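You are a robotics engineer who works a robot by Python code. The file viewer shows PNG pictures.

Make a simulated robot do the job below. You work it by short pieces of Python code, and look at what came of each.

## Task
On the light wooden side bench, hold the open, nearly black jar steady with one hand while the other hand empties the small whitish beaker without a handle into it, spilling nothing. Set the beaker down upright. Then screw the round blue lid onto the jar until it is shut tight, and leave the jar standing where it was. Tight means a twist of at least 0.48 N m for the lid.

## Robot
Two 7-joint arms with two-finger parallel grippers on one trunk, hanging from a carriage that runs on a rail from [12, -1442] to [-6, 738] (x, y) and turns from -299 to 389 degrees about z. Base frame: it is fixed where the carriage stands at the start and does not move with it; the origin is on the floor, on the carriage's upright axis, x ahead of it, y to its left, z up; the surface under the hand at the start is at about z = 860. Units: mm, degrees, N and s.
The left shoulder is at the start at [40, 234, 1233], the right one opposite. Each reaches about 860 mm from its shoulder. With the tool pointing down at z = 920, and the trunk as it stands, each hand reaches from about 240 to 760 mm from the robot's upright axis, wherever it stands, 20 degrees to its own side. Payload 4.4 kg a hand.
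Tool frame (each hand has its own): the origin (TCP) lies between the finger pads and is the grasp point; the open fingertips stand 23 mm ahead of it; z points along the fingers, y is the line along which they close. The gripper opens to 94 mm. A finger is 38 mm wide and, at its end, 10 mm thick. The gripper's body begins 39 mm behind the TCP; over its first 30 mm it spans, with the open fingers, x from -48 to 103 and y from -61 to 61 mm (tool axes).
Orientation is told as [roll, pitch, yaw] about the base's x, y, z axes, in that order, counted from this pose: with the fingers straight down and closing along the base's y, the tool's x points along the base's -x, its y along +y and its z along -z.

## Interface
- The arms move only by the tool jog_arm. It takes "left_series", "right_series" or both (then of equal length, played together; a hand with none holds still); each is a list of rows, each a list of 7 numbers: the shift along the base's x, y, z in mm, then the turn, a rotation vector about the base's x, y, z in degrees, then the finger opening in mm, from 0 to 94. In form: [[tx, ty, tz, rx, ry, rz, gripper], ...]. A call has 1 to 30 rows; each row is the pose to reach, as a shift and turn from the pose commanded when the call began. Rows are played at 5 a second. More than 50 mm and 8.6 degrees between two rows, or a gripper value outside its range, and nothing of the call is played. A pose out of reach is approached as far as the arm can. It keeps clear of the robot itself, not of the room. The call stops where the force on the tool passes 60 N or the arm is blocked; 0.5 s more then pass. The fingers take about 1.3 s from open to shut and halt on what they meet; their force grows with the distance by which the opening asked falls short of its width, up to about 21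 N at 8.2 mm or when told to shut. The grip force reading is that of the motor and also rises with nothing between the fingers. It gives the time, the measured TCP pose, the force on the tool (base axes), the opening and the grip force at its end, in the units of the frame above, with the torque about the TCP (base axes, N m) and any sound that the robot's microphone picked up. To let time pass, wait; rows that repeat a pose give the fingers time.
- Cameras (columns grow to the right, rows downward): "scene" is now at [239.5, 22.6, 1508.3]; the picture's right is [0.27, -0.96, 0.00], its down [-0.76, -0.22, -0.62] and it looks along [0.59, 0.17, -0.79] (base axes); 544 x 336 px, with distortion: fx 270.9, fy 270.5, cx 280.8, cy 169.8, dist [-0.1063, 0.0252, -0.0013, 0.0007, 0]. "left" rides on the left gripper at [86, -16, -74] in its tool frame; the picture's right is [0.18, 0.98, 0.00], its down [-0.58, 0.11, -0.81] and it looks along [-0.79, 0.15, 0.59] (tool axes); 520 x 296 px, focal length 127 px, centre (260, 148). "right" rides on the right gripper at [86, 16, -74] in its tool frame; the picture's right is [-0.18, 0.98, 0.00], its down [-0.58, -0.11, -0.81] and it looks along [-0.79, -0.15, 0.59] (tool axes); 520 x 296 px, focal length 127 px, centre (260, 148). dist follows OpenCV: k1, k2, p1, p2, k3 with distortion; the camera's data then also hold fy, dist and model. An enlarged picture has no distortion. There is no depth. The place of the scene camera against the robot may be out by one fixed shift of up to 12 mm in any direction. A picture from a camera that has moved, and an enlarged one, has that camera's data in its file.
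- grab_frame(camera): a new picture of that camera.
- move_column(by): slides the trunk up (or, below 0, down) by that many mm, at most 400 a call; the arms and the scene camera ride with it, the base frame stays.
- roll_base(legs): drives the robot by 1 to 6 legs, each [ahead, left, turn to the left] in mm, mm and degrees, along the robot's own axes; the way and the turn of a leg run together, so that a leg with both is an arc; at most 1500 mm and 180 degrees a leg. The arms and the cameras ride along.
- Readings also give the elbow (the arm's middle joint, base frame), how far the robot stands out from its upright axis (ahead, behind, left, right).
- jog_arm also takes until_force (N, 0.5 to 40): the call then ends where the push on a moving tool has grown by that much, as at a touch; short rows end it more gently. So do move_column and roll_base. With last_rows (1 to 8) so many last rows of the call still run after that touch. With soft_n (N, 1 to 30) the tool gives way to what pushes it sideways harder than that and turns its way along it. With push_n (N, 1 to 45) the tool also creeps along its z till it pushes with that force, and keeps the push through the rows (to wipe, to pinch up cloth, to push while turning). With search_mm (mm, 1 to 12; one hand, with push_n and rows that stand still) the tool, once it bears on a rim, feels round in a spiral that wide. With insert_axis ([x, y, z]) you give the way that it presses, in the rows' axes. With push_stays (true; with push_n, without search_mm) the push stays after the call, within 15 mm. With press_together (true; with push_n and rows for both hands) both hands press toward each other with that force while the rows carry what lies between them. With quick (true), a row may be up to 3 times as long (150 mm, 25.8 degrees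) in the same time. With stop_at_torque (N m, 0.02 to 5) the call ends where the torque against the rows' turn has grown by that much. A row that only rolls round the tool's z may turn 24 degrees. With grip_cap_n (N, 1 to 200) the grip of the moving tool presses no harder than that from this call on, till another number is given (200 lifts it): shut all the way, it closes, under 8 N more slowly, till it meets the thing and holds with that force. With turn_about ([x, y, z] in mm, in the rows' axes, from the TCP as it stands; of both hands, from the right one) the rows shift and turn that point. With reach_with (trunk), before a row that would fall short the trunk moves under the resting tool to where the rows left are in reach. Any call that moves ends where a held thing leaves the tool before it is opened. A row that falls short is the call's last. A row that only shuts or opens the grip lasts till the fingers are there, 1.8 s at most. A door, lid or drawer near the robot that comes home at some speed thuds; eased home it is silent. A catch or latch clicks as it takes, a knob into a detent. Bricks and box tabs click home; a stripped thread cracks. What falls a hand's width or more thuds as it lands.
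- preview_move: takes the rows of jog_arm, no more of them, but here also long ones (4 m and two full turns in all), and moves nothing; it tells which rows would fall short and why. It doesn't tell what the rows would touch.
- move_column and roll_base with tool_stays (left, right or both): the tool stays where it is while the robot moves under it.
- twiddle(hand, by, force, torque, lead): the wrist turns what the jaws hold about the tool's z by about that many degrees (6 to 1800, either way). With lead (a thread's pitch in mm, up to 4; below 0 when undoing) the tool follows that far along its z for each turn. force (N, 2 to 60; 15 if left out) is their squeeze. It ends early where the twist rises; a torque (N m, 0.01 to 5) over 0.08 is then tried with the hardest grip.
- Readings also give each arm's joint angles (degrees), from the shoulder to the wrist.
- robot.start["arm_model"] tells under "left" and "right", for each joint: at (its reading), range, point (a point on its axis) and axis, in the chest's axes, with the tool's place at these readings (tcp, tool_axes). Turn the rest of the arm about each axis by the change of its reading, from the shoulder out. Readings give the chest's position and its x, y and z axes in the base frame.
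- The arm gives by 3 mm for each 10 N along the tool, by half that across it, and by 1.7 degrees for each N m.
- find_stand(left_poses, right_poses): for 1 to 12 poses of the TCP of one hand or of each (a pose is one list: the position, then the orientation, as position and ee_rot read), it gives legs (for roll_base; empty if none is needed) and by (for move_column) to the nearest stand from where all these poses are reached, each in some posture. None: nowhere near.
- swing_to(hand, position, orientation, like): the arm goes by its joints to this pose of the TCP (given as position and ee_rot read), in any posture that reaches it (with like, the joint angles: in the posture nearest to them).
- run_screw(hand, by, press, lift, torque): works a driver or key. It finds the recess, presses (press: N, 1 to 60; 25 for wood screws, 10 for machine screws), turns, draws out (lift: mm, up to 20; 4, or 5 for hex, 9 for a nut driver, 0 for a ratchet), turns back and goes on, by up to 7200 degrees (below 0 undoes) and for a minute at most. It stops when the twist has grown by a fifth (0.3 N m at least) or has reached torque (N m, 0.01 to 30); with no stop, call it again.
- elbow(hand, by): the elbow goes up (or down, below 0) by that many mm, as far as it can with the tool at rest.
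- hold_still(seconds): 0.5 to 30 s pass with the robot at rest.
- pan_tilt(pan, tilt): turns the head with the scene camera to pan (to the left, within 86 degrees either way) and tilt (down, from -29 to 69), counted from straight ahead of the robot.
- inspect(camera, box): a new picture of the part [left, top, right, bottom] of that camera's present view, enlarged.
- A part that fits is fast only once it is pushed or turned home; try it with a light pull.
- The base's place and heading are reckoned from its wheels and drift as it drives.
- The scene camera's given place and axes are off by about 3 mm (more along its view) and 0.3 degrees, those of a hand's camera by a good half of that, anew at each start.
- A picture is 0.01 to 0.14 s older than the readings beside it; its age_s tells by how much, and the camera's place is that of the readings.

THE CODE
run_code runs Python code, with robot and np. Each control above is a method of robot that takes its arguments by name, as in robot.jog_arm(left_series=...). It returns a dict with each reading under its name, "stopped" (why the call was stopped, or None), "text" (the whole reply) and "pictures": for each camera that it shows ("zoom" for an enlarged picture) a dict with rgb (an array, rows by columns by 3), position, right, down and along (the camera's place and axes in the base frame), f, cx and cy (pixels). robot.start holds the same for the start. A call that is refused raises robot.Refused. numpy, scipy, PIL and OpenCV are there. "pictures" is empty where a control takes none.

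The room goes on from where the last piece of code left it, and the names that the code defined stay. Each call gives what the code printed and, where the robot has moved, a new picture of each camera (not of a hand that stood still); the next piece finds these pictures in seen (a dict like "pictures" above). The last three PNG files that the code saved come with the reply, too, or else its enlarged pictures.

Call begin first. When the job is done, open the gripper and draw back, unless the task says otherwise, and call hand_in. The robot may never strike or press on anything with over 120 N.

Request:
begin()

```text
The code runs in /workdir/runs/start0.
clock: 0.0
left_position: [416.9, 421.6, 1343.3]
left_ee_rot: [0.0, -0.1, 0.0]
left_ft_force: [0.7, 0.4, 0.2]
left_moment: [-0.02, -0.01, 0.01]
left_width: 94.1
left_gripper_force: 0.1
left_joint angles: [-10.6, 126.5, 26.3, 99.6, 127.6, -94.9, 23.3]
left_elbow: [109.8, 525.3, 1456.4]
right_position: [589.9, -18.6, 1269.6]
right_ee_rot: [0.0, 0.0, 0.1]
right_ft_force: [0.1, 0.4, -0.2]
right_moment: [0.04, -0.01, 0.0]
right_width: 93.5
right_gripper_force: 0.0
right_joint angles: [103.9, 9.6, -78.9, 65.5, -82.7, 107.6, -121.6]
right_elbow: [401.1, -267.3, 1327.2]
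trunk travel left (down, up): [-450.0, 320.0]
robot x, y, heading: [-1.3, -1.5, -0.0]
stands out: [643.0, 94.0, 609.0, 344.0]
chest position: [-0.1, 0.6, 1232.1]
chest axes: [[1.0, 0.0, 0.0], [0.0, 1.0, 0.0], [0.0, 0.0, 1.0]]
head pan, tilt: [15.9, 51.8]
at 0 s; pictures: scene, right, left
```

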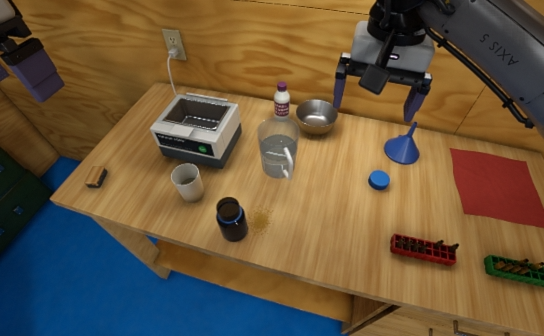

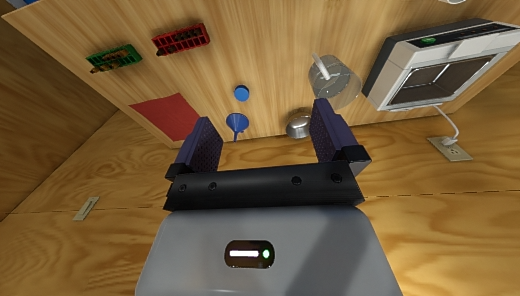

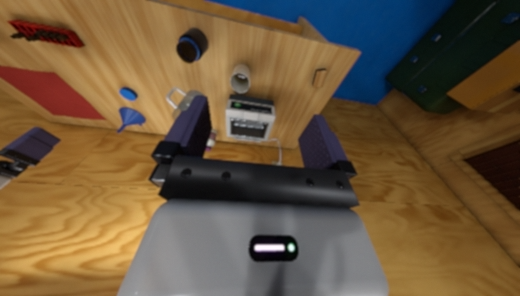

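```python
import json, cv2
from PIL import Image
print(robot.start.keys())
print(json.dumps(robot.start['arm_model'],default=lambda o:np.array(o).tolist()))
for k,p in robot.start['pictures'].items():
    print(k,{a:b for a,b in p.items() if a!='rgb'})
z1=robot.inspect(camera='scene',box=[150,150,290,260])
z2=robot.inspect(camera='scene',box=[340,120,440,210])
z3=robot.inspect(camera='left',box=[160,10,280,110])
for z in (z1,z2,z3):
    p=z['pictures']['zoom'];print(p['rgb'].shape,{a:b for a,b in p.items() if a!='rgb'})
print(z1['text'])
```

```text
dict_keys(['stopped', 'text', 'clock', 'left_position', 'left_ee_rot', 'left_ft_force', 'left_moment', 'left_width', 'left_gripper_force', 'left_joint angles', 'left_elbow', 'right_position', 'right_ee_rot', 'right_ft_force', 'right_moment', 'right_width', 'right_gripper_force', 'right_joint angles', 'right_elbow', 'trunk travel left (down, up)', 'robot x, y, heading', 'stands out', 'chest position', 'chest axes', 'head pan, tilt', 'pictures', 'arm_model'])
{"left": {"at": [-10.57, 126.51, 26.32, 99.6, 127.58, -94.88, 23.34], "range": [[-66.0, 170.0], [-23.0, 147.0], [-147.0, 147.0], [2.0, 144.0], [-164.0, 164.0], [-115.0, 115.0], [-172.0, 172.0]], "point": [[40.0, 161.4, 0.0], [40.0, 234.4, 0.0], [52.3, 324.6, 65.7], [110.5, 527.1, 224.9], [214.1, 509.4, 252.8], [416.6, 422.2, 271.8], [416.7, 422.2, 216.8]], "axis": [[0.0, -1.0, 0.0], [0.983, 0.0, -0.1835], [-0.1092, -0.8037, -0.5849], [0.3036, 0.5334, -0.7895], [-0.9151, 0.3941, -0.0857], [-0.3956, -0.9184, -0.0002], [-0.0005, 0.0, 1.0]], "slides": [false, false, false, false, false, false, false], "tcp": [416.7, 422.2, 109.8], "tool_axes": [[-1.0, -0.0007, -0.0005], [-0.0007, 1.0, 0.0], [0.0005, 0.0, -1.0]]}, "right": {"at": [103.86, 9.61, -78.94, 65.53, -82.66, 107.63, -121.62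], "range": [[-66.0, 170.0], [-23.0, 147.0], [-147.0, 147.0], [2.0, 144.0], [-164.0, 164.0], [-115.0, 115.0], [-172.0, 172.0]], "point": [[40.0, -161.4, 0.0], [40.0, -234.3, 0.0], [147.5, -253.1, 26.6], [402.0, -266.6, 95.5], [479.8, -199.4, 130.9], [590.4, -19.8, 198.0], [590.4, -19.8, 143.0]], "axis": [[0.0, -1.0, 0.0], [0.2396, 0.0, -0.9709], [0.9572, -0.167, 0.2362], [-0.2662, -0.1891, 0.9452], [0.4995, 0.8116, 0.303], [-0.8516, 0.5242, 0.0001], [0.0, 0.0002, -1.0]], "slides": [false, false, false, false, false, false, false], "tcp": [590.4, -19.7, 36.0], "tool_axes": [[-1.0, -0.0002, 0.0], [-0.0002, 1.0, 0.0002], [0.0, 0.0002, -1.0]]}}
scene {'position': array([ 239.5,   22.6, 1508.3]), 'right': array([ 0.2738, -0.9618,  0.    ]), 'down': array([-0.7558, -0.2151, -0.6185]), 'along': array([ 0.5949,  0.1693, -0.7858]), 'f': 270.9, 'cx': 280.8, 'cy': 169.8, 'fy': 270.5, 'dist': array([-0.1063,  0.0252, -0.0013,  0.0007,  0.    ]), 'model': 'radial', 'age_s': 0.026}
right {'position': array([ 503.4,   -4.1, 1343.7]), 'right': array([ 1.841e-01,  9.829e-01, -6.000e-04]), 'down': array([ 0.5813, -0.1084,  0.8064]), 'along': array([ 0.7925, -0.1488, -0.5913]), 'f': 127.2, 'cx': 260.0, 'cy': 148.0, 'age_s': 0.035}
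left {'position': array([ 330.2,  405. , 1417.8]), 'right': array([-1.844e-01,  9.829e-01,  5.000e-04]), 'down': array([0.5808, 0.1086, 0.8067]), 'along': array([ 0.7928,  0.149 , -0.5909]), 'f': 127.2, 'cx': 260.0, 'cy': 148.0, 'age_s': 0.021}
(333, 544, 3) {'position': array([ 239.5,   22.6, 1508.3]), 'right': array([ 0.2738, -0.9618,  0.    ]), 'down': array([-0.7558, -0.2151, -0.6185]), 'along': array([ 0.5949,  0.1693, -0.7858]), 'f': 789.1, 'cx': 456.4, 'cy': 59.0, 'age_s': 0.026}
(333, 544, 3) {'position': array([ 239.5,   22.6, 1508.3]), 'right': array([ 0.2738, -0.9618,  0.    ]), 'down': array([-0.7558, -0.2151, -0.6185]), 'along': array([ 0.5949,  0.1693, -0.7858]), 'f': 962.5, 'cx': -127.5, 'cy': 183.5, 'age_s': 0.026}
(296, 520, 3) {'position': array([ 330.2,  405. , 1417.8]), 'right': array([-1.844e-01,  9.829e-01,  5.000e-04]), 'down': array([0.5808, 0.1086, 0.8067]), 'along': array([ 0.7928,  0.149 , -0.5909]), 'f': 376.4, 'cx': 378.4, 'cy': 408.5, 'age_s': 0.021}
2.91 times; it has an f, cx and cy of its own
at 0 s; pictures: 002_zoom.png, 003_zoom.png, 004_zoom.png
```

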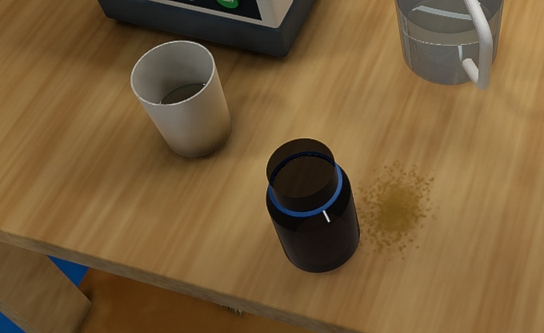

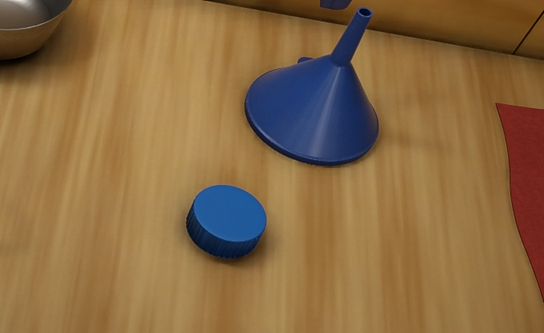

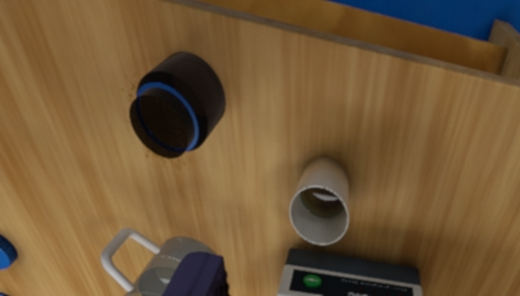

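```python
from scipy.spatial.transform import Rotation as Rot
np.set_printoptions(precision=2,suppress=True,linewidth=160)
def ray(p,u,v):
    if 'dist' in p and p.get('dist') is not None:
        K=np.array([[p['f'],0,p['cx']],[0,p.get('fy',p['f']),p['cy']],[0,0,1]])
        x,y=cv2.undistortPoints(np.array([[[u,v]]],float),K,np.array(p['dist']))[0,0]
    else:
        x=(u-p['cx'])/p['f'];y=(v-p['cy'])/p['f']
    d=x*np.array(p['right'])+y*np.array(p['down'])+np.array(p['along'])
    return np.array(p['position'],float),d/np.linalg.norm(d)
def onz(p,u,v,z):
    o,d=ray(p,u,v);return o+d*(z-o[2])/d[2]
def tri(*rs):
    A=np.zeros((3,3));b=np.zeros(3)
    for o,d in rs:
        M=np.eye(3)-np.outer(d,d);A+=M;b+=M@o
    x=np.linalg.solve(A,b)
    return x,[round(float(np.linalg.norm(np.cross(x-o,d))),1) for o,d in rs]
def proj(p,X):
    X=np.atleast_2d(X)-np.array(p['position'])
    c=np.stack([X@p['right'],X@p['down'],X@p['along']],1)
    if 'dist' in p and p.get('dist') is not None:
        K=np.array([[p['f'],0,p['cx']],[0,p.get('fy',p['f']),p['cy']],[0,0,1]])
        return cv2.projectPoints(c,np.zeros(3),np.zeros(3),K,np.array(p['dist']))[0][:,0]
    return np.stack([p['cx']+p['f']*c[:,0]/c[:,2],p['cy']+p['f']*c[:,1]/c[:,2]],1)
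def zoom(cam,box):
    return robot.inspect(camera=cam,box=[int(round(b)) for b in box])['pictures']['zoom']
def save(p,name,s=2,gamma=1.0):
    im=p['rgb'] if isinstance(p,dict) else p
    im=(255*(im/255.)**gamma).astype(np.uint8)
    Image.fromarray(im).resize((im.shape[1]*s,im.shape[0]*s),Image.BICUBIC).save(name)
Z1,Z2,Z3=[z['pictures']['zoom'] for z in (z1,z2,z3)]
print('jar rim',tri(ray(Z1,301,168),ray(Z3,162,123)))
print('beaker rim',tri(ray(Z1,174,73),ray(Z3,319,215)))
Za=zoom('scene',[195,190,285,245]);Zb=zoom('scene',[145,155,235,210]);Zc=zoom('right',[200,70,286,120])
save(Za,'a.png',2,0.6);save(Zb,'b.png');save(Zc,'c.png')
```

```text
jar rim (array([500.81, 222.3 , 979.33]), [3.4, 3.4])
beaker rim (array([573.14, 376.24, 954.93]), [1.9, 1.9])
at 0 s; pictures: a.png, b.png, c.png
```

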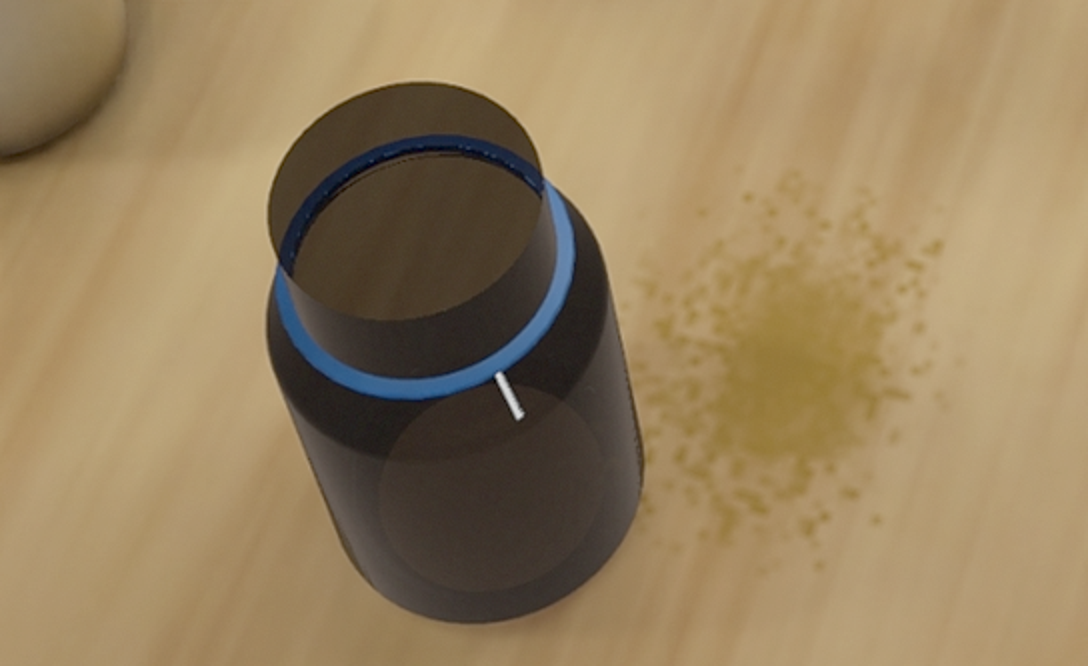

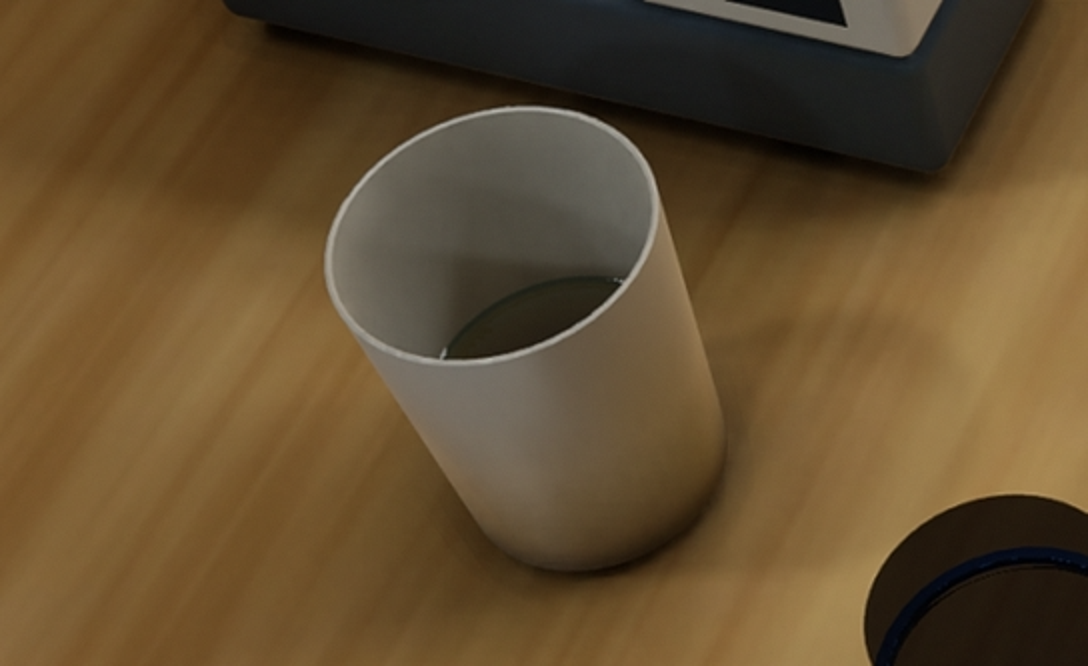

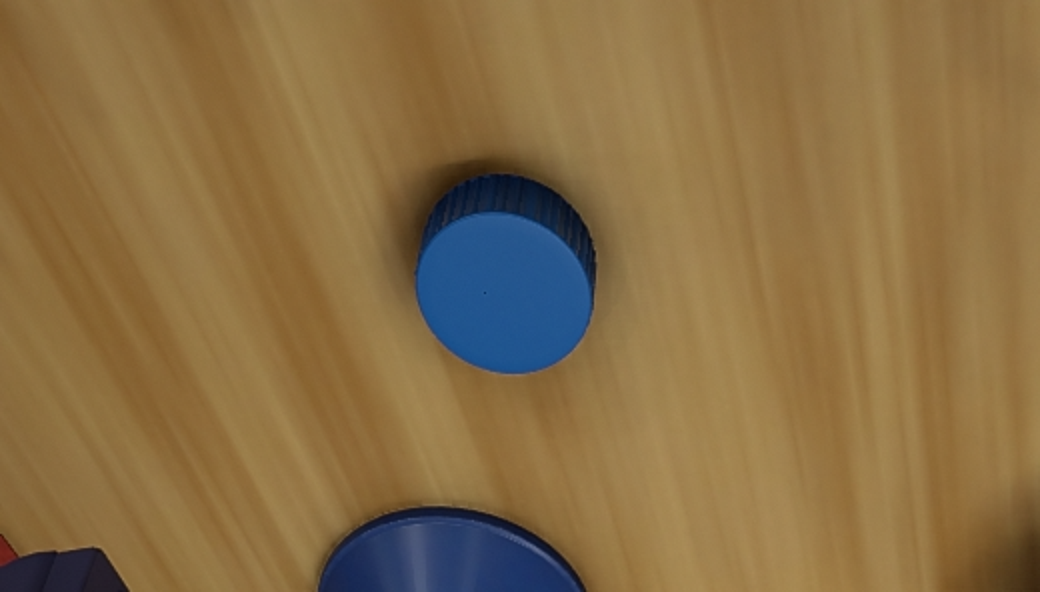

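```python
from scipy.optimize import least_squares
print('lid top',tri(ray(Z2,229,212),ray(Zc,252.5,146.5)))
def circ_at(p,pts,z,s=1):
    P=np.array([onz(p,(u+.5)/s-.5,(v+.5)/s-.5,z)[:2] for u,v in pts])
    r=least_squares(lambda a:np.linalg.norm(P-a[:2],axis=1)-a[2],[*P.mean(0),30])
    return r.x, np.abs(r.fun).max()
jr=[(420,81),(268,215),(385,321),(543,185),(300,130),(510,115),(300,290),(500,270)]
for z in (975,980,985): print('jar rim',z,circ_at(Za,jr,z,2))
ring=[(415,400),(277,295),(575,245),(330,377),(520,360),(440,135)]
for z in (955,960,965): print('ring',z,circ_at(Za,ring,z,2))
bot=[(480,623),(400,602),(580,590),(640,510),(355,560)]
for z in (860,865): print('bot',z,circ_at(Za,bot,z,2))
br=[(520,105),(325,270),(450,365),(660,205),(380,160),(620,130),(600,315),(360,335)]
for z in (950,955,960): print('beaker rim',z,circ_at(Zb,br,z,2))
print('b bot',circ_at(Zb,[(570,572),(500,550),(660,545),(715,490)],862,2))
lt=[(495,211),(416,285),(515,374),(594,300),(440,232),(570,240),(440,343),(570,353)]
for z in (875,880,885): print('lid',z,circ_at(Zc,lt,z,2))
S=robot.start['pictures']['scene']
for n,(u,v,z) in dict(corner=(50,199,860),edge1=(250,265,860),edge2=(540,318,860),backc=(157,83,860),jug=(279,170,860),jugrim=(279,131,1000),bath1=(160,155,860),bath2=(222,169,860),bath3=(240,130,860),funnel=(402,152,860),bowl=(316,125,860),redrack1=(391,250,860),redrack2=(455,265,860),small=(97,180,860),bottle=(282,118,860)).items():
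    print(n,onz(S,u,v,z))
```

```text
lid top (array([ 762.16, -126.24,  884.22]), [1.2, 1.2])
jar rim 975 (array([507.66, 225.18,  26.38]), np.float64(0.5708434164840206))
jar rim 980 (array([505.14, 223.28,  26.14]), np.float64(0.5654914247016798))
jar rim 985 (array([502.63, 221.38,  25.89]), np.float64(0.5601394334270218))
ring 955 (array([504.9 , 222.48,  29.39]), np.float64(0.21936687976782565))
ring 960 (array([502.51, 220.67,  29.13]), np.float64(0.21738452946096132))
ring 965 (array([500.11, 218.87,  28.86]), np.float64(0.21540217933402417))
bot 860 (array([505.15, 222.07,  34.05]), np.float64(0.1816872206775102))
bot 865 (array([503.1 , 220.54,  33.78]), np.float64(0.18028596188192836))
beaker rim 950 (array([579.23, 381.33,  36.62]), np.float64(0.1219234233399007))
beaker rim 955 (array([576.19, 378.11,  36.3 ]), np.float64(0.12083150661502629))
beaker rim 960 (array([573.14, 374.9 ,  35.97]), np.float64(0.11973958986055777))
b bot (array([575.89, 378.94,  31.42]), np.float64(0.18165655664381575))
lid 875 (array([ 767.98, -127.72,   29.62]), np.float64(0.7892311729378676))
lid 880 (array([ 765.16, -126.4 ,   29.31]), np.float64(0.7808118080966295))
lid 885 (array([ 762.34, -125.08,   28.99]), np.float64(0.7723924449904231))
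corner [430.96 800.24 860.  ]
edge1 [428.05 153.63 860.  ]
edge2 [ 475.06 -526.98  860.  ]
backc [1038.3   798.19  860.  ]
jug [728.06 167.33 860.  ]
jugrim [ 751.25  173.3  1000.  ]
bath1 [681.35 557.43 860.  ]
bath2 [683.84 336.69 860.  ]
bath3 [860.46 346.21 860.  ]
funnel [ 910.53 -199.96  860.  ]
bowl [957.36  98.16 860.  ]
redrack1 [ 558.02 -175.77  860.  ]
redrack2 [ 557.72 -337.64  860.  ]
small [534.56 699.93 860.  ]
bottle [960.03 223.19 860.  ]
at 0 s; pictures: none, as the robot has not moved
```

```python
AM=robot.start['arm_model']
R0=np.diag([-1.,1,-1])
def R_of(e): return Rot.from_euler('xyz',e,degrees=True).as_matrix()@R0
def e_of(R): return Rot.from_matrix(R@R0).as_euler('xyz',degrees=True)
def fk(h,q,chest=np.array([0,0,1232.]),CR=np.eye(3)):
    m=AM[h];R=np.eye(3);t=np.zeros(3);pts=[]
    for i in range(7):
        p=np.array(m['point'][i]);a=np.array(m['axis'][i]);a=a/np.linalg.norm(a)
        pts.append(R@p+t)
        Ri=Rot.from_rotvec(a*np.radians(q[i]-m['at'][i])).as_matrix()
        t=R@(p-Ri@p)+t;R=R@Ri
    P=R@np.array(m['tcp'])+t
    T=R@np.array(m['tool_axes']).T
    return CR@P+chest,CR@T,np.array([CR@p+chest for p in pts])
def ik(h,P,R,chest,q0,w=0.02,CR=np.eye(3)):
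    rg=np.array(AM[h]['range']);mid=rg.mean(1);half=(rg[:,1]-rg[:,0])/2
    def f(q):
        p,T,_=fk(h,q,chest,CR)
        return np.r_[p-P,200*Rot.from_matrix(T@R.T).as_rotvec(),w*100*((q-mid)/half)**3]
    r=least_squares(f,np.clip(q0,rg[:,0]+.1,rg[:,1]-.1),bounds=(rg[:,0],rg[:,1]),max_nfev=60)
    return r.x,np.linalg.norm(r.fun[:6]),np.min(np.minimum(r.x-rg[:,0],rg[:,1]-r.x))
def side(yaw,down=0,camup=True):
    y=np.radians(yaw);d=np.radians(down)
    z=np.array([np.cos(y)*np.cos(d),np.sin(y)*np.cos(d),-np.sin(d)])
    x=np.array([np.cos(y)*np.sin(d),np.sin(y)*np.sin(d),np.cos(d)])
    if not camup:x=-x
    return np.stack([x,np.cross(z,x),z],1)
def iks(h,P,R,chest,n=10,CR=np.eye(3)):
    rg=np.array(AM[h]['range']);rs=np.random.RandomState(0);out=[]
    for i in range(n):
        q,e,m=ik(h,np.array(P,float),R,np.array(chest,float),rs.uniform(rg[:,0],rg[:,1]),CR=CR)
        if e<2 and not any(np.abs(q-o[0]).max()<10 for o in out): out.append((q,e,m))
    for q,e,m in out: print('  ',h,q.round(0),'margin',round(m),'elbow',fk(h,q,np.array(chest,float),CR)[2][3].round(0))
    return out
import time;t=time.time()
ch=[0,250,1232]
for yaw in (60,75,90):
    print('R jar',yaw);iks('right',[503,221,912],side(yaw),ch)
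for yaw in (-45,-70):
    print('L beaker',yaw);iks('left',[575,377,912],side(yaw),ch)
    print('L pour end',yaw);iks('left',[485,270,1030],side(yaw,115),ch)
print(time.time()-t)
r=robot.pan_tilt(pan=60,tilt=35);save(r['pictures']['scene'],'a.png')
r=robot.pan_tilt(pan=-40,tilt=35);save(r['pictures']['scene'],'b.png')
```

```text
R jar 60
   right [ 21.  28. -48.  99. -66.  14. -79.] margin 45 elbow [ 183. -142.  923.]
   right [  50.   38.  -90.   99. -104.  -19.  -21.] margin 45 elbow [ 281. -190. 1029.]
   right [ 15.  22. -37.  99.  99. -23. 109.] margin 45 elbow [ 157. -110.  898.]
R jar 75
   right [ 23.  26. -44.  92. -59.  35. -86.] margin 49 elbow [ 199. -130.  924.]
   right [  68.   35. -112.   92. -125.  -33.   10.] margin 35 elbow [ 336. -173. 1098.]
   right [ 16.  16. -28.  92. 104. -48. 102.] margin 39 elbow [167. -76. 890.]
R jar 90
   right [ 31.  26. -48.  84. -50.  52. -92.] margin 49 elbow [ 236. -126.  944.]
   right [ 24.  19. -34.  84. 116. -61.  95.] margin 42 elbow [211. -89. 914.]
   right [  76.   29. -124.   84. -139.  -48.   28.] margin 23 elbow [ 366. -142. 1131.]
L beaker -45
   left [ 20.  29. -36.  93. -65.  13. -80.] margin 51 elbow [176. 652. 925.]
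   left [ 47.  43. -81.  93. -99. -21. -22.] margin 51 elbow [ 258.  718. 1034.]
   left [ 14.  21. -24.  93.  97. -23. 110.] margin 44 elbow [156. 609. 897.]
L pour end -45
   left [ 100.    8. -113.   84.  -66.   92.   26.] margin 23 elbow [ 412.  506. 1283.]
   left [  95.    9. -106.   84.  108.  -98. -152.] margin 17 elbow [ 414.  516. 1255.]
L beaker -70
   left [ 26.  28. -34.  80. -53.  46. -91.] margin 51 elbow [214. 643. 940.]
   left [  71.   38. -116.   80. -133.  -44.   25.] margin 31 elbow [ 330.  695. 1120.]
   left [ 23.  22. -24.  80. 116. -52.  94.] margin 45 elbow [204. 615. 920.]
   left [ 32.  33. -47.  80. -38.  40. -99.] margin 56 elbow [231. 672. 968.]
   left [  86.  -17.  147.   80.  -44. -110.   26.] margin 0 elbow [ 401.  391. 1184.]
L pour end -70
   left [ 102.    6. -115.   88.  -73.   92.    6.] margin 23 elbow [ 410.  494. 1296.]
8.027951002120972
Traceback (most recent call last):
  File "code4", line 44, in <module>
    r=robot.pan_tilt(pan=60,tilt=35);save(r['pictures']['scene'],'a.png')
                                          ~~~~~~~~~~~~~^^^^^^^^^
KeyError: 'scene'
at 2 s; pictures: scene
```

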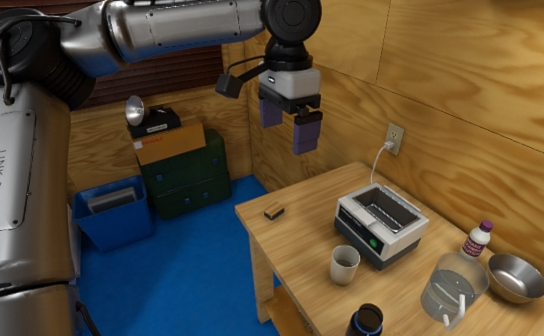

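```python
def grab(c): return robot.grab_frame(camera=c)['pictures'][c]
G1=zoom('scene',[170,0,400,165]);save(G1,'a.png',2,0.7)
print({a:b for a,b in G1.items() if a!='rgb'})
LP=np.array(robot.start['left_position'])
for X in ([0,0,0],[-86,-16,74],[0,47,-23],[0,-47,-23],[48,-61,39],[48,-61,69],[-103,0,39],[-103,0,69],[0,0,162]):
    print(X,proj(G1,LP+np.array(X))*2)
r=robot.pan_tilt(pan=-20,tilt=30);save(grab('scene'),'b.png')
G2=zoom('scene',[100,60,330,230]);save(G2,'c.png',2,0.7)
```

```text
{'position': array([ 208.8,   84.8, 1534.9]), 'right': array([ 0.87, -0.5 ,  0.  ]), 'down': array([-0.29, -0.5 , -0.82]), 'along': array([ 0.41,  0.71, -0.57]), 'f': 514.5, 'cx': 263.6, 'cy': 341.8, 'age_s': 0.039}
[0, 0, 0] [[556.64 517.87]]
[-86, -16, 74] [[365.76 391.42]]
[0, 47, -23] [[503.61 524.26]]
[0, -47, -23] [[616.35 614.72]]
[48, -61, 39] [[751.16 457.46]]
[48, -61, 69] [[761.55 378.76]]
[-103, 0, 39] [[313.21 482.  ]]
[-103, 0, 69] [[302.77 400.39]]
[0, 0, 162] [[564.66  72.43]]
at 3 s; pictures: scene, a.png, b.png, c.png
```

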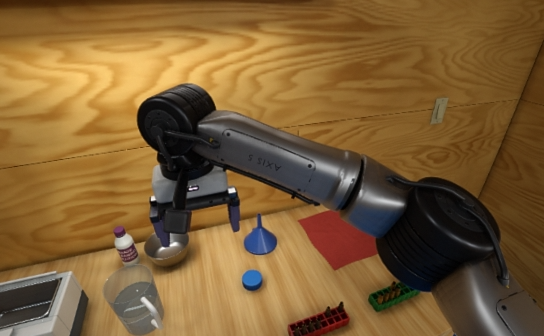

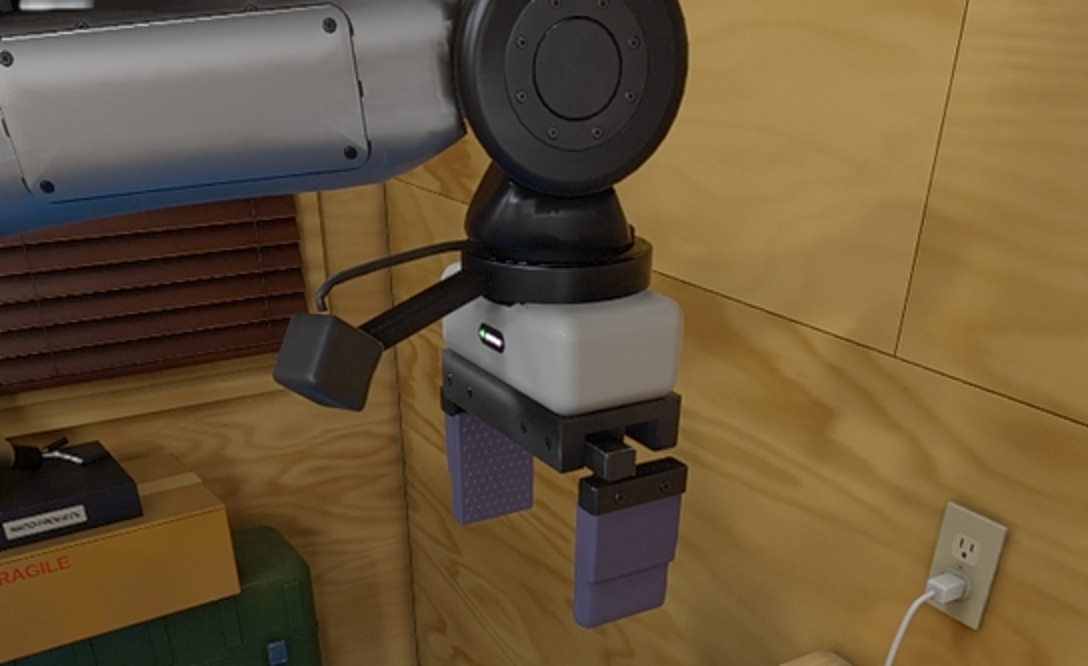

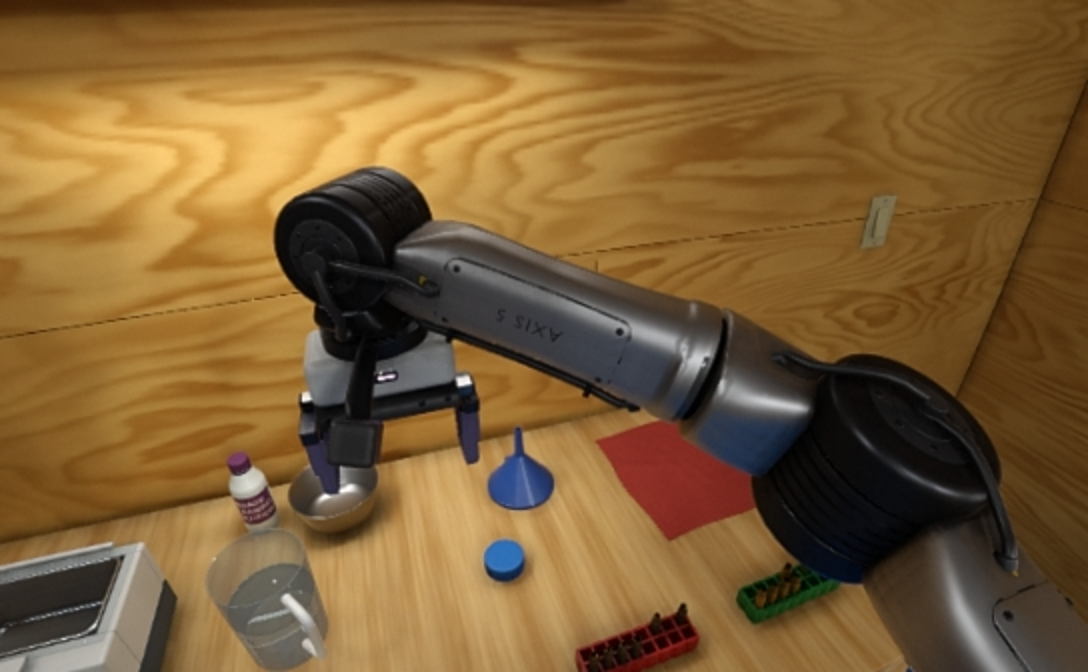

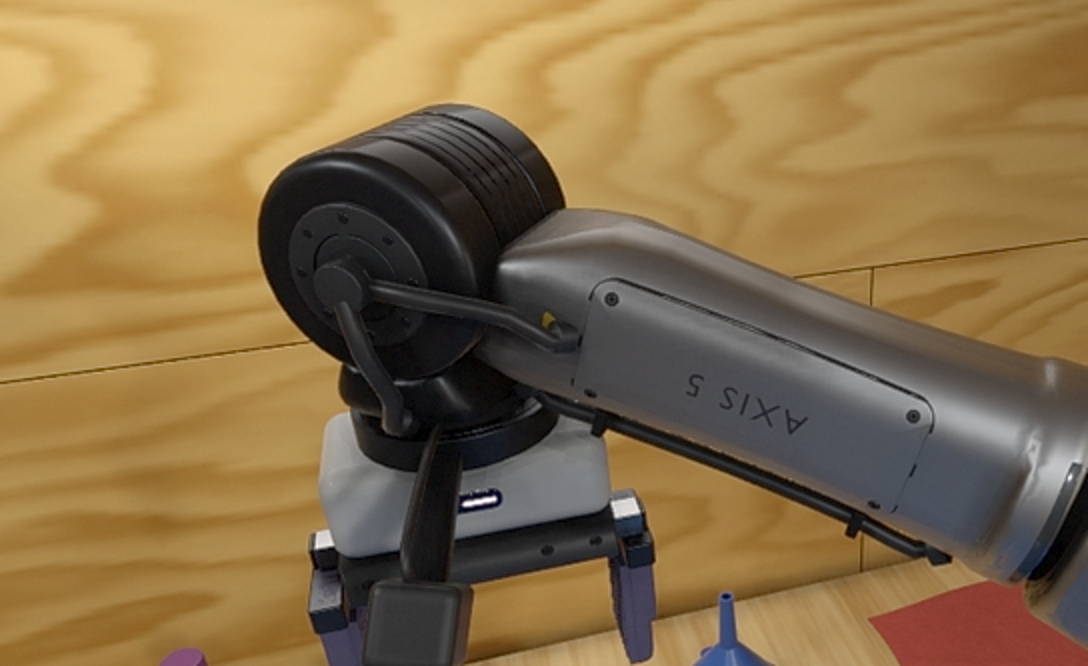

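```python
for z in (880,890,900,910): print('liq',z,circ_at(Zb,[(615,277),(560,281),(520,293),(475,320),(445,352)],z,2))
CR=Rot.from_euler('z',22,degrees=True).as_matrix();ch=[0,130,1232]
def down(yaw): return R_of([0,0,yaw])
print('R jar');iks('right',[499,214,905],side(60,8),ch,6,CR)
print('L beaker');iks('left',[575,377,912],side(-40,8),ch,6,CR)
print('L pour end');iks('left',[485,240,1045],side(-40,128),ch,6,CR)
print('R lid');iks('right',[762,-126,888],down(0),ch,6,CR)
print('R screw');iks('right',[503,221,990],down(30),ch,6,CR)
print('L jar');iks('left',[497,225,905],side(-35,5),ch,6,CR)
```

```text
liq 880 (array([582.34, 384.77,  35.06]), np.float64(0.18024504879446113))
liq 890 (array([576.88, 379.01,  34.5 ]), np.float64(0.17737627501417563))
liq 900 (array([571.42, 373.24,  33.94]), np.float64(0.17450750124088188))
liq 910 (array([565.97, 367.48,  33.39]), np.float64(0.17163872760202992))
R jar
   right [  -1.   11.  -14.  111. -129.   32.  -39.] margin 33 elbow [ 169. -126.  863.]
   right [ 46.  47. -88. 111. -51. -32. -72.] margin 33 elbow [ 404. -232. 1038.]
   right [ 40.  47. -81. 111. 131.  29. 103.] margin 33 elbow [ 390. -236. 1023.]
   right [ 33.  46. -72. 111. -45. -25. -86.] margin 33 elbow [ 368. -240. 1000.]
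L beaker
   left [ 40.  20. -53.  74. -64.  24. -76.] margin 43 elbow [135. 554. 967.]
   left [  71.   25. -109.   74. -118.  -23.   14.] margin 38 elbow [ 204.  608. 1105.]
   left [ 34.  15. -40.  74. 100. -32. 110.] margin 38 elbow [127. 518. 940.]
L pour end
   left [  93.  -13. -107.   58.  107. -114. -172.] margin 0 elbow [ 324.  390. 1242.]
R lid
   right [  72.   48.  -88.   48.  -91.   73. -158.] margin 14 elbow [ 462. -214. 1146.]
   right [ 77.   4. 101.  48.  93.  74. 148.] margin 24 elbow [ 480.   11. 1142.]
R screw
   right [  89.   31. -102.  103.  -93.   78. -115.] margin 37 elbow [ 500.  -98. 1222.]
L jar
   left [  16.    6.  -42.   95. -125.   22.  -38.] margin 29 elbow [ 59. 427. 878.]
   left [ 44.  21. -82.  95. -46. -16. -86.] margin 44 elbow [145. 553. 974.]
   left [ 48.  21. -88.  95. 128.  20. 105.] margin 36 elbow [161. 562. 994.]
   left [ 12.   1. -34.  95.  57. -29. 132.] margin 24 elbow [ 49. 388. 871.]
at 3 s; pictures: none, as the robot has not moved
```

```python
J=np.array([503,221.])
def pour_pose(yaw,phi,d_back=10,zlip=997,dn=8,hl=43,rr=36):
    u=np.array([np.cos(np.radians(yaw)),np.sin(np.radians(yaw)),0]);k=np.array([0,0,1.])
    f=np.radians(phi);ax=np.sin(f)*u+np.cos(f)*k;rad=np.cos(f)*u-np.sin(f)*k
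    lip=np.r_[J,zlip]-d_back*u
    return lip-rr*rad-hl*ax,side(yaw,dn+phi)
for hd,yb,zc in ((0,250,1232),(0,250,1320),(10,250,1300),(-10,250,1300),(0,330,1300)):
  CR=Rot.from_euler('z',hd,degrees=True).as_matrix();ch=np.array([0,yb,zc],float)
  for yaw in (-50,-70):
    q=np.array([60,40,-100,90,-115,-30,0.]);s=''
    for phi in (0,30,60,90,120):
        P,R=pour_pose(yaw,phi)
        if phi==30: q=np.array([80,30,-90,90,-40,40,-40.])
        q,e,m=ik('left',P,R,ch,q,CR=CR);s+=f' | {phi}: {q.round(0).astype(int)} e{e:.0f} m{m:.0f}'
    print(hd,yb,zc,yaw,s)
```

```text
0 250 1232 -50  | 0: [ 48  38 -84 115 -30 -27 -96] e0 m29 | 30: [  40   32  -59  123 -147   62   24] e0 m17 | 60: [  83   29  -95  116 -113   68   41] e0 m28 | 90: [  98   15 -106   98  -80   82   31] e0 m33 | 120: [ 102   -3 -118   73  -57  103   17] e0 m12
0 250 1232 -70  | 0: [  63   39  -98  106 -104  -10  -13] e0 m38 | 30: [  51   38  -68  114 -117   46   -2] e0 m30 | 60: [  81   31  -91  111 -103   66   11] e0 m33 | 90: [  98   15 -107   97  -82   82   10] e0 m33 | 120: [ 104   -4 -120   76  -66  103    1] e0 m12
0 250 1320 -50  | 0: [ 34  33 -77 103 -51 -17 -86] e0 m41 | 30: [  27   29  -55  114 -152   53   14] e0 m12 | 60: [  71   28  -95  111 -125   66   38] e0 m33 | 90: [  86   14 -106   95  -91   80   31] e0 m35 | 120: [  90   -4 -117   68  -67  101   17] e0 m14
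0 250 1320 -70  | 0: [  60   34 -107   94 -116  -21   -4] e0 m40 | 30: [  40   35  -66  106 -119   42  -13] e0 m38 | 60: [  69   30  -91  106 -113   63    7] e0 m38 | 90: [  87   15 -107   94  -93   81   10] e0 m34 | 120: [  92   -5 -119   71  -76  101    3] e0 m14
10 250 1300 -50  | 0: [ 43  25 -85  99 -44 -15 -88] e0 m45 | 30: [  36   21  -63  109 -147   53   12] e0 m17 | 60: [  75   17  -96  105 -118   65   33] e0 m39 | 90: [  88    2 -105   87  -88   82   24] e0 m25 | 120: [  89  -16 -114   56  -70  107   10] e0 m7
10 250 1300 -70  | 0: [  68   22 -114   89 -120  -23    6] e0 m33 | 30: [  52   26  -77  100 -112   40  -16] e0 m44 | 60: [  74   18  -93   99 -107   63    1] e0 m41 | 90: [  88    3 -106   85  -90   82    3] e0 m26 | 120: [  91  -17 -116   61  -80  106   -6] e0 m6
-10 250 1300 -50  | 0: [ 29  44 -72 112 -49 -25 -86] e0 m32 | 30: [  14   31  -38  123 -154   60   12] e0 m10 | 60: [  70   41  -92  121 -126   69   45] e0 m23 | 90: [  89   27 -106  105  -91   81   38] e0 m34 | 120: [  95   10 -119   81  -63   98   25] e0 m17
-10 250 1300 -70  | 0: [  51   48  -94  104 -108  -16  -17] e0 m40 | 30: [  32   45  -56  116 -125   43   -5] e0 m28 | 60: [  68   43  -87  116 -115   65   14] e0 m28 | 90: [  89   28 -107  104  -92   81   17] e0 m34 | 120: [  97    8 -122   84  -71   98   10] e0 m17
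0 330 1300 -50  | 0: [ 40  24 -83 100 -40 -26 -93] e0 m44 | 30: [  35   20  -64  110 -159   57   25] e0 m5 | 60: [  76   16  -98  105 -121   66   45] e0 m39 | 90: [  88    3 -105   86  -87   82   32] e0 m26 | 120: [  88  -16 -114   52  -67  108   15] e0 m7
0 330 1300 -70  | 0: [  55   26  -96   93 -103  -11  -21] e0 m49 | 30: [  45   25  -70  103 -128   45   -2] e0 m36 | 60: [  74   19  -94  100 -112   63   14] e0 m42 | 90: [  88    3 -105   84  -89   82   11] e0 m26 | 120: [  90  -16 -115   56  -76  107    0] e0 m7
at 3 s; pictures: none, as the robot has not moved
```

```python
ST={}
def upd(r,show=True):
    ST.update({k:v for k,v in r.items() if k not in('pictures','text')})
    if show:
        print('t',r.get('clock'),'stopped:',r['stopped'])
        for h in('left','right'):
            if h+'_position' in r: print(' ',h,r[h+'_position'],r[h+'_ee_rot'],'F',r[h+'_ft_force'],'M',r[h+'_moment'],'w',r[h+'_width'],'g',r[h+'_gripper_force'],'q',np.round(r[h+'_joint angles']).astype(int).tolist(),'el',r[h+'_elbow'])
    return r
r=upd(robot.roll_base(legs=[[0,250,0]]));print(r['text'])
r=upd(robot.pan_tilt(pan=0,tilt=58),False)
CH=np.array(r['chest position']);CR=np.array(r['chest axes']).T
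print('R pre');iks('right',[400,100,1080],side(50,10),CH,6,CR)
print('R jar');iks('right',[497,214,910],side(50,10),CH,6,CR)
print('L pre');iks('left',[480,470,1080],side(-45,8),CH,6,CR)
print(e_of(side(50,10)),e_of(side(-45,8)))
```

```text
t 5.6 stopped: None
  left [417.3, 674.7, 1343.3] [0.0, 0.0, -0.3] F [-0.1, -0.5, 1.1] M [0.0, -0.01, 0.0] w 94.1 g 0.0 q [-11, 126, 26, 100, 128, -95, 23] el [110.2, 782.6, 1459.7]
  right [589.4, 231.8, 1268.9] [0.1, 0.0, -0.2] F [0.3, 0.6, -0.5] M [0.03, -0.03, -0.01] w 93.5 g 0.1 q [104, 10, -79, 66, -83, 108, -122] el [398.9, -12.3, 1329.9]
clock: 5.6
left_position: [417.3, 674.7, 1343.3]
left_ee_rot: [0.0, 0.0, -0.3]
left_ft_force: [-0.1, -0.5, 1.1]
left_moment: [0.0, -0.01, 0.0]
left_width: 94.1
left_gripper_force: 0.0
left_joint angles: [-10.6, 126.5, 26.3, 99.6, 127.6, -94.9, 23.3]
left_elbow: [110.2, 782.6, 1459.7]
right_position: [589.4, 231.8, 1268.9]
right_ee_rot: [0.1, 0.0, -0.2]
right_ft_force: [0.3, 0.6, -0.5]
right_moment: [0.03, -0.03, -0.01]
right_width: 93.5
right_gripper_force: 0.1
right_joint angles: [103.9, 9.6, -78.9, 65.5, -82.7, 107.6, -121.6]
right_elbow: [398.9, -12.3, 1329.9]
trunk travel left (down, up): [-450.0, 320.0]
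robot x, y, heading: [-0.6, 253.6, -0.4]
stands out: [643.0, 94.0, 609.0, 344.0]
chest position: [-2.6, 255.2, 1234.0]
chest axes: [[1.0, -0.006, 0.0], [0.006, 1.0, 0.0002], [0.0, -0.0002, 1.0]]
head pan, tilt: [-19.9, 30.0]
R pre
   right [   2.   29.   -6.  142. -122.   54.  -13.] margin 2 elbow [  79. -155.  905.]
   right [  57.   70.  -82.  142.  -11.  -22. -101.] margin 2 elbow [ 170. -320. 1151.]
   right [  84.   68. -113.  141.  148.   26.  104.] margin 3 elbow [ 197. -317. 1206.]
R jar
   right [   8.   16.  -28.  107. -125.   32.  -36.] margin 37 elbow [115. -67. 877.]
   right [ 44.  39. -82. 107. -38. -18. -88.] margin 37 elbow [ 253. -193. 1014.]
   right [ 52.  40. -93. 107. 132.  23. 107.] margin 32 elbow [ 278. -195. 1044.]
L pre
   left [   8.   37.   -6.  128. -114.   43.  -16.] margin 16 elbow [114. 715. 942.]
   left [ 57.  72. -77. 128. -21. -12. -87.] margin 16 elbow [ 167.  835. 1161.]
   left [  77.   72. -100.  128.  137.   15.  118.] margin 16 elbow [ 181.  836. 1196.]
[   0.   80. -130.] [ -0.  82. 135.]
at 7 s; pictures: scene, right, left
```

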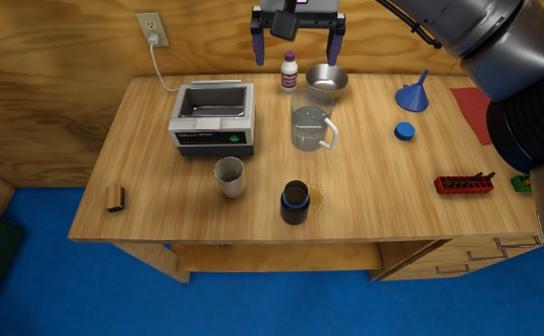

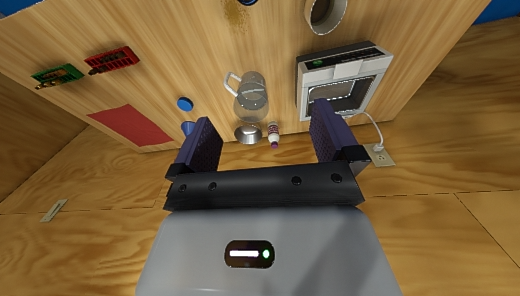

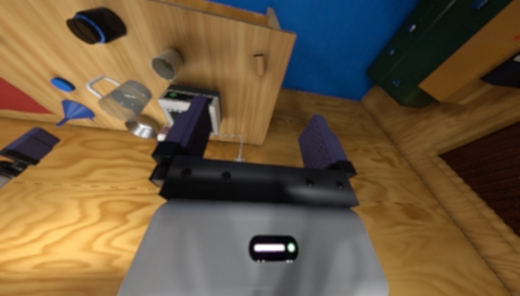

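```python
Sa=zoom('scene',[205,145,345,231])
r=upd(robot.swing_to(hand='right',position=[460,90,1130],orientation=e_of(side(50,10)).tolist(),like=[45,50,-75,125,-40,-10,-90]))
r=upd(robot.swing_to(hand='left',position=[510,480,1130],orientation=e_of(side(-45,8)).tolist(),like=[40,50,-50,115,-70,15,-60]))
save(Sa,'a.png')
```

```text
t 10.4 stopped: None
  left [417.3, 675.2, 1343.2] [0.0, 0.0, -0.3] F [0.1, 0.5, 0.7] M [0.01, 0.0, -0.05] w 94.1 g 0.1 q [-10, 127, 26, 100, 128, -95, 23] el [110.2, 782.6, 1459.7]
  right [460.1, 90.8, 1129.9] [0.0, 80.2, -130.0] F [0.5, 0.7, -0.6] M [0.0, -0.01, 0.0] w 93.5 g 0.1 q [84, 68, -98, 134, -5, -17, -94] el [203.2, -315.2, 1214.4]
t 16.0 stopped: None
  left [510.0, 481.4, 1129.3] [1.8, 82.0, 136.7] F [0.1, 0.8, 0.5] M [0.02, 0.01, 0.02] w 94.1 g 0.0 q [80, 72, -96, 125, -24, -10, -75] el [183.3, 838.2, 1214.9]
  right [460.3, 91.0, 1130.2] [0.7, 80.2, -129.2] F [-0.7, 0.2, 0.0] M [0.03, 0.0, 0.03] w 93.5 g 0.1 q [81, 68, -97, 134, -8, -17, -93] el [203.0, -314.9, 1210.9]
at 16 s; pictures: scene, right, left, a.png
```

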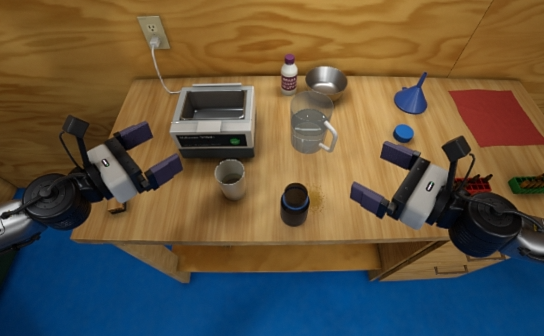

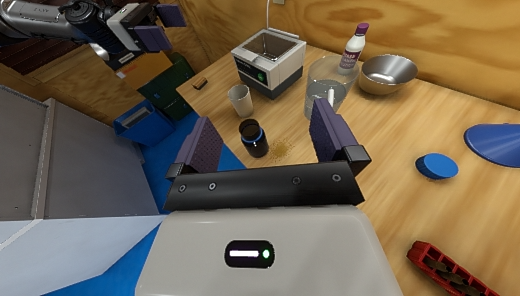

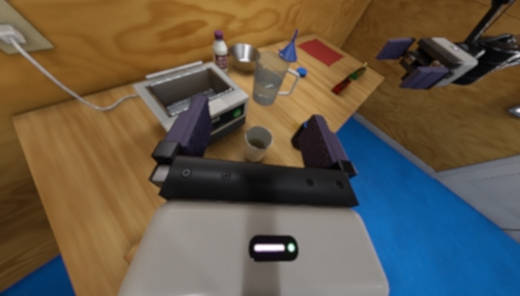

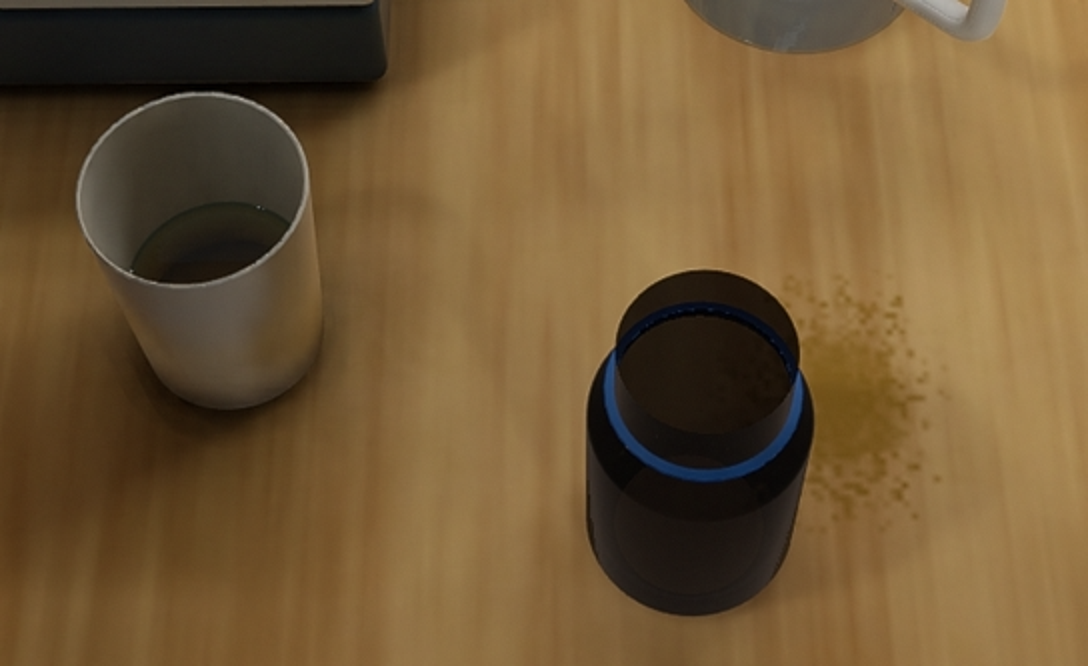

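```python
def pose(h): return np.array(ST[h+'_position'],float),R_of(ST[h+'_ee_rot'])
GR={'left':94,'right':94}
def rows_for(h,poses,g=None,base=None):
    P0,Rr=base or pose(h)
    g=GR[h] if g is None else g
    return [[*map(float,np.array(P)-P0),*map(float,np.degrees(Rot.from_matrix(R@Rr.T).as_rotvec())),float(g)] for P,R in poses]
def line(P0,Ra,P1,Rb,mm=20,deg=5,n=None,ease=True):
    P1=np.array(P1,float);rv=Rot.from_matrix(Rb@Ra.T).as_rotvec()
    k=1.5 if ease else 1
    if n is None: n=int(max(2,np.ceil(k*np.linalg.norm(P1-P0)/mm),np.ceil(k*np.degrees(np.linalg.norm(rv))/deg)))
    out=[]
    for i in range(1,n+1):
        s=i/n
        if ease: s=s*s*(3-2*s)
        out.append((P0+s*(P1-P0),Rot.from_rotvec(rv*s).as_matrix()@Ra))
    return out
def goto(h,P,R=None,g=None,mm=25,deg=6,show=True,n=None,ease=True,**kw):
    P0,Ra=pose(h);R=Ra if R is None else R
    if g is not None: GR[h]=g
    ps=line(P0,Ra,P,R,mm,deg,n,ease)
    assert len(ps)<=30,len(ps)
    return upd(robot.jog_arm(**{h+'_series':rows_for(h,ps)},**kw),show)
def zoom_at(cam,X,half,p=None):
    p=p or grab(cam);u,v=proj(p,X)[0];H,W=p['rgb'].shape[:2]
    hw=half*W/H
    u=np.clip(u,hw,W-hw);v=np.clip(v,half,H-half)
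    return zoom(cam,[u-hw,v-half,u+hw,v+half])
r=goto('right',[440,146,1010],side(50,10))
r=goto('left',[510,442,1010],side(-45,8))
Rj=zoom_at('right',[503,221,930],50);Lb=zoom_at('left',[575,377,915],50);Rb=zoom_at('right',[575,377,915],30)
save(Rj,'a.png',2,0.6);save(Lb,'b.png');save(Rb,'c.png')
```

```text
t 18.2 stopped: None
  left [510.0, 481.3, 1129.4] [2.4, 82.0, 137.5] F [0.4, -0.4, 0.3] M [0.0, 0.0, -0.02] w 94.1 g 0.1 q [80, 72, -96, 125, -24, -10, -75] el [183.3, 838.2, 1214.9]
  right [441.7, 145.3, 1008.0] [-1.2, 79.9, -131.2] F [0.3, 0.1, 0.1] M [0.0, 0.0, -0.01] w 93.5 g 0.0 q [55, 56, -89, 128, -30, -24, -88] el [225.3, -273.1, 1109.1]
t 20.3 stopped: None
  left [509.6, 440.2, 1011.1] [-2.8, 82.0, 132.2] F [0.7, -0.1, 0.5] M [0.01, 0.0, -0.03] w 94.1 g 0.1 q [51, 62, -79, 117, -48, -13, -68] el [202.3, 804.4, 1121.2]
  right [441.6, 145.4, 1008.1] [-1.4, 79.9, -131.3] F [-0.7, 0.0, -0.2] M [-0.02, 0.0, 0.02] w 93.5 g 0.1 q [55, 56, -89, 128, -30, -24, -88] el [223.9, -271.8, 1111.4]
at 20 s; pictures: scene, right, left, a.png, b.png, c.png
```

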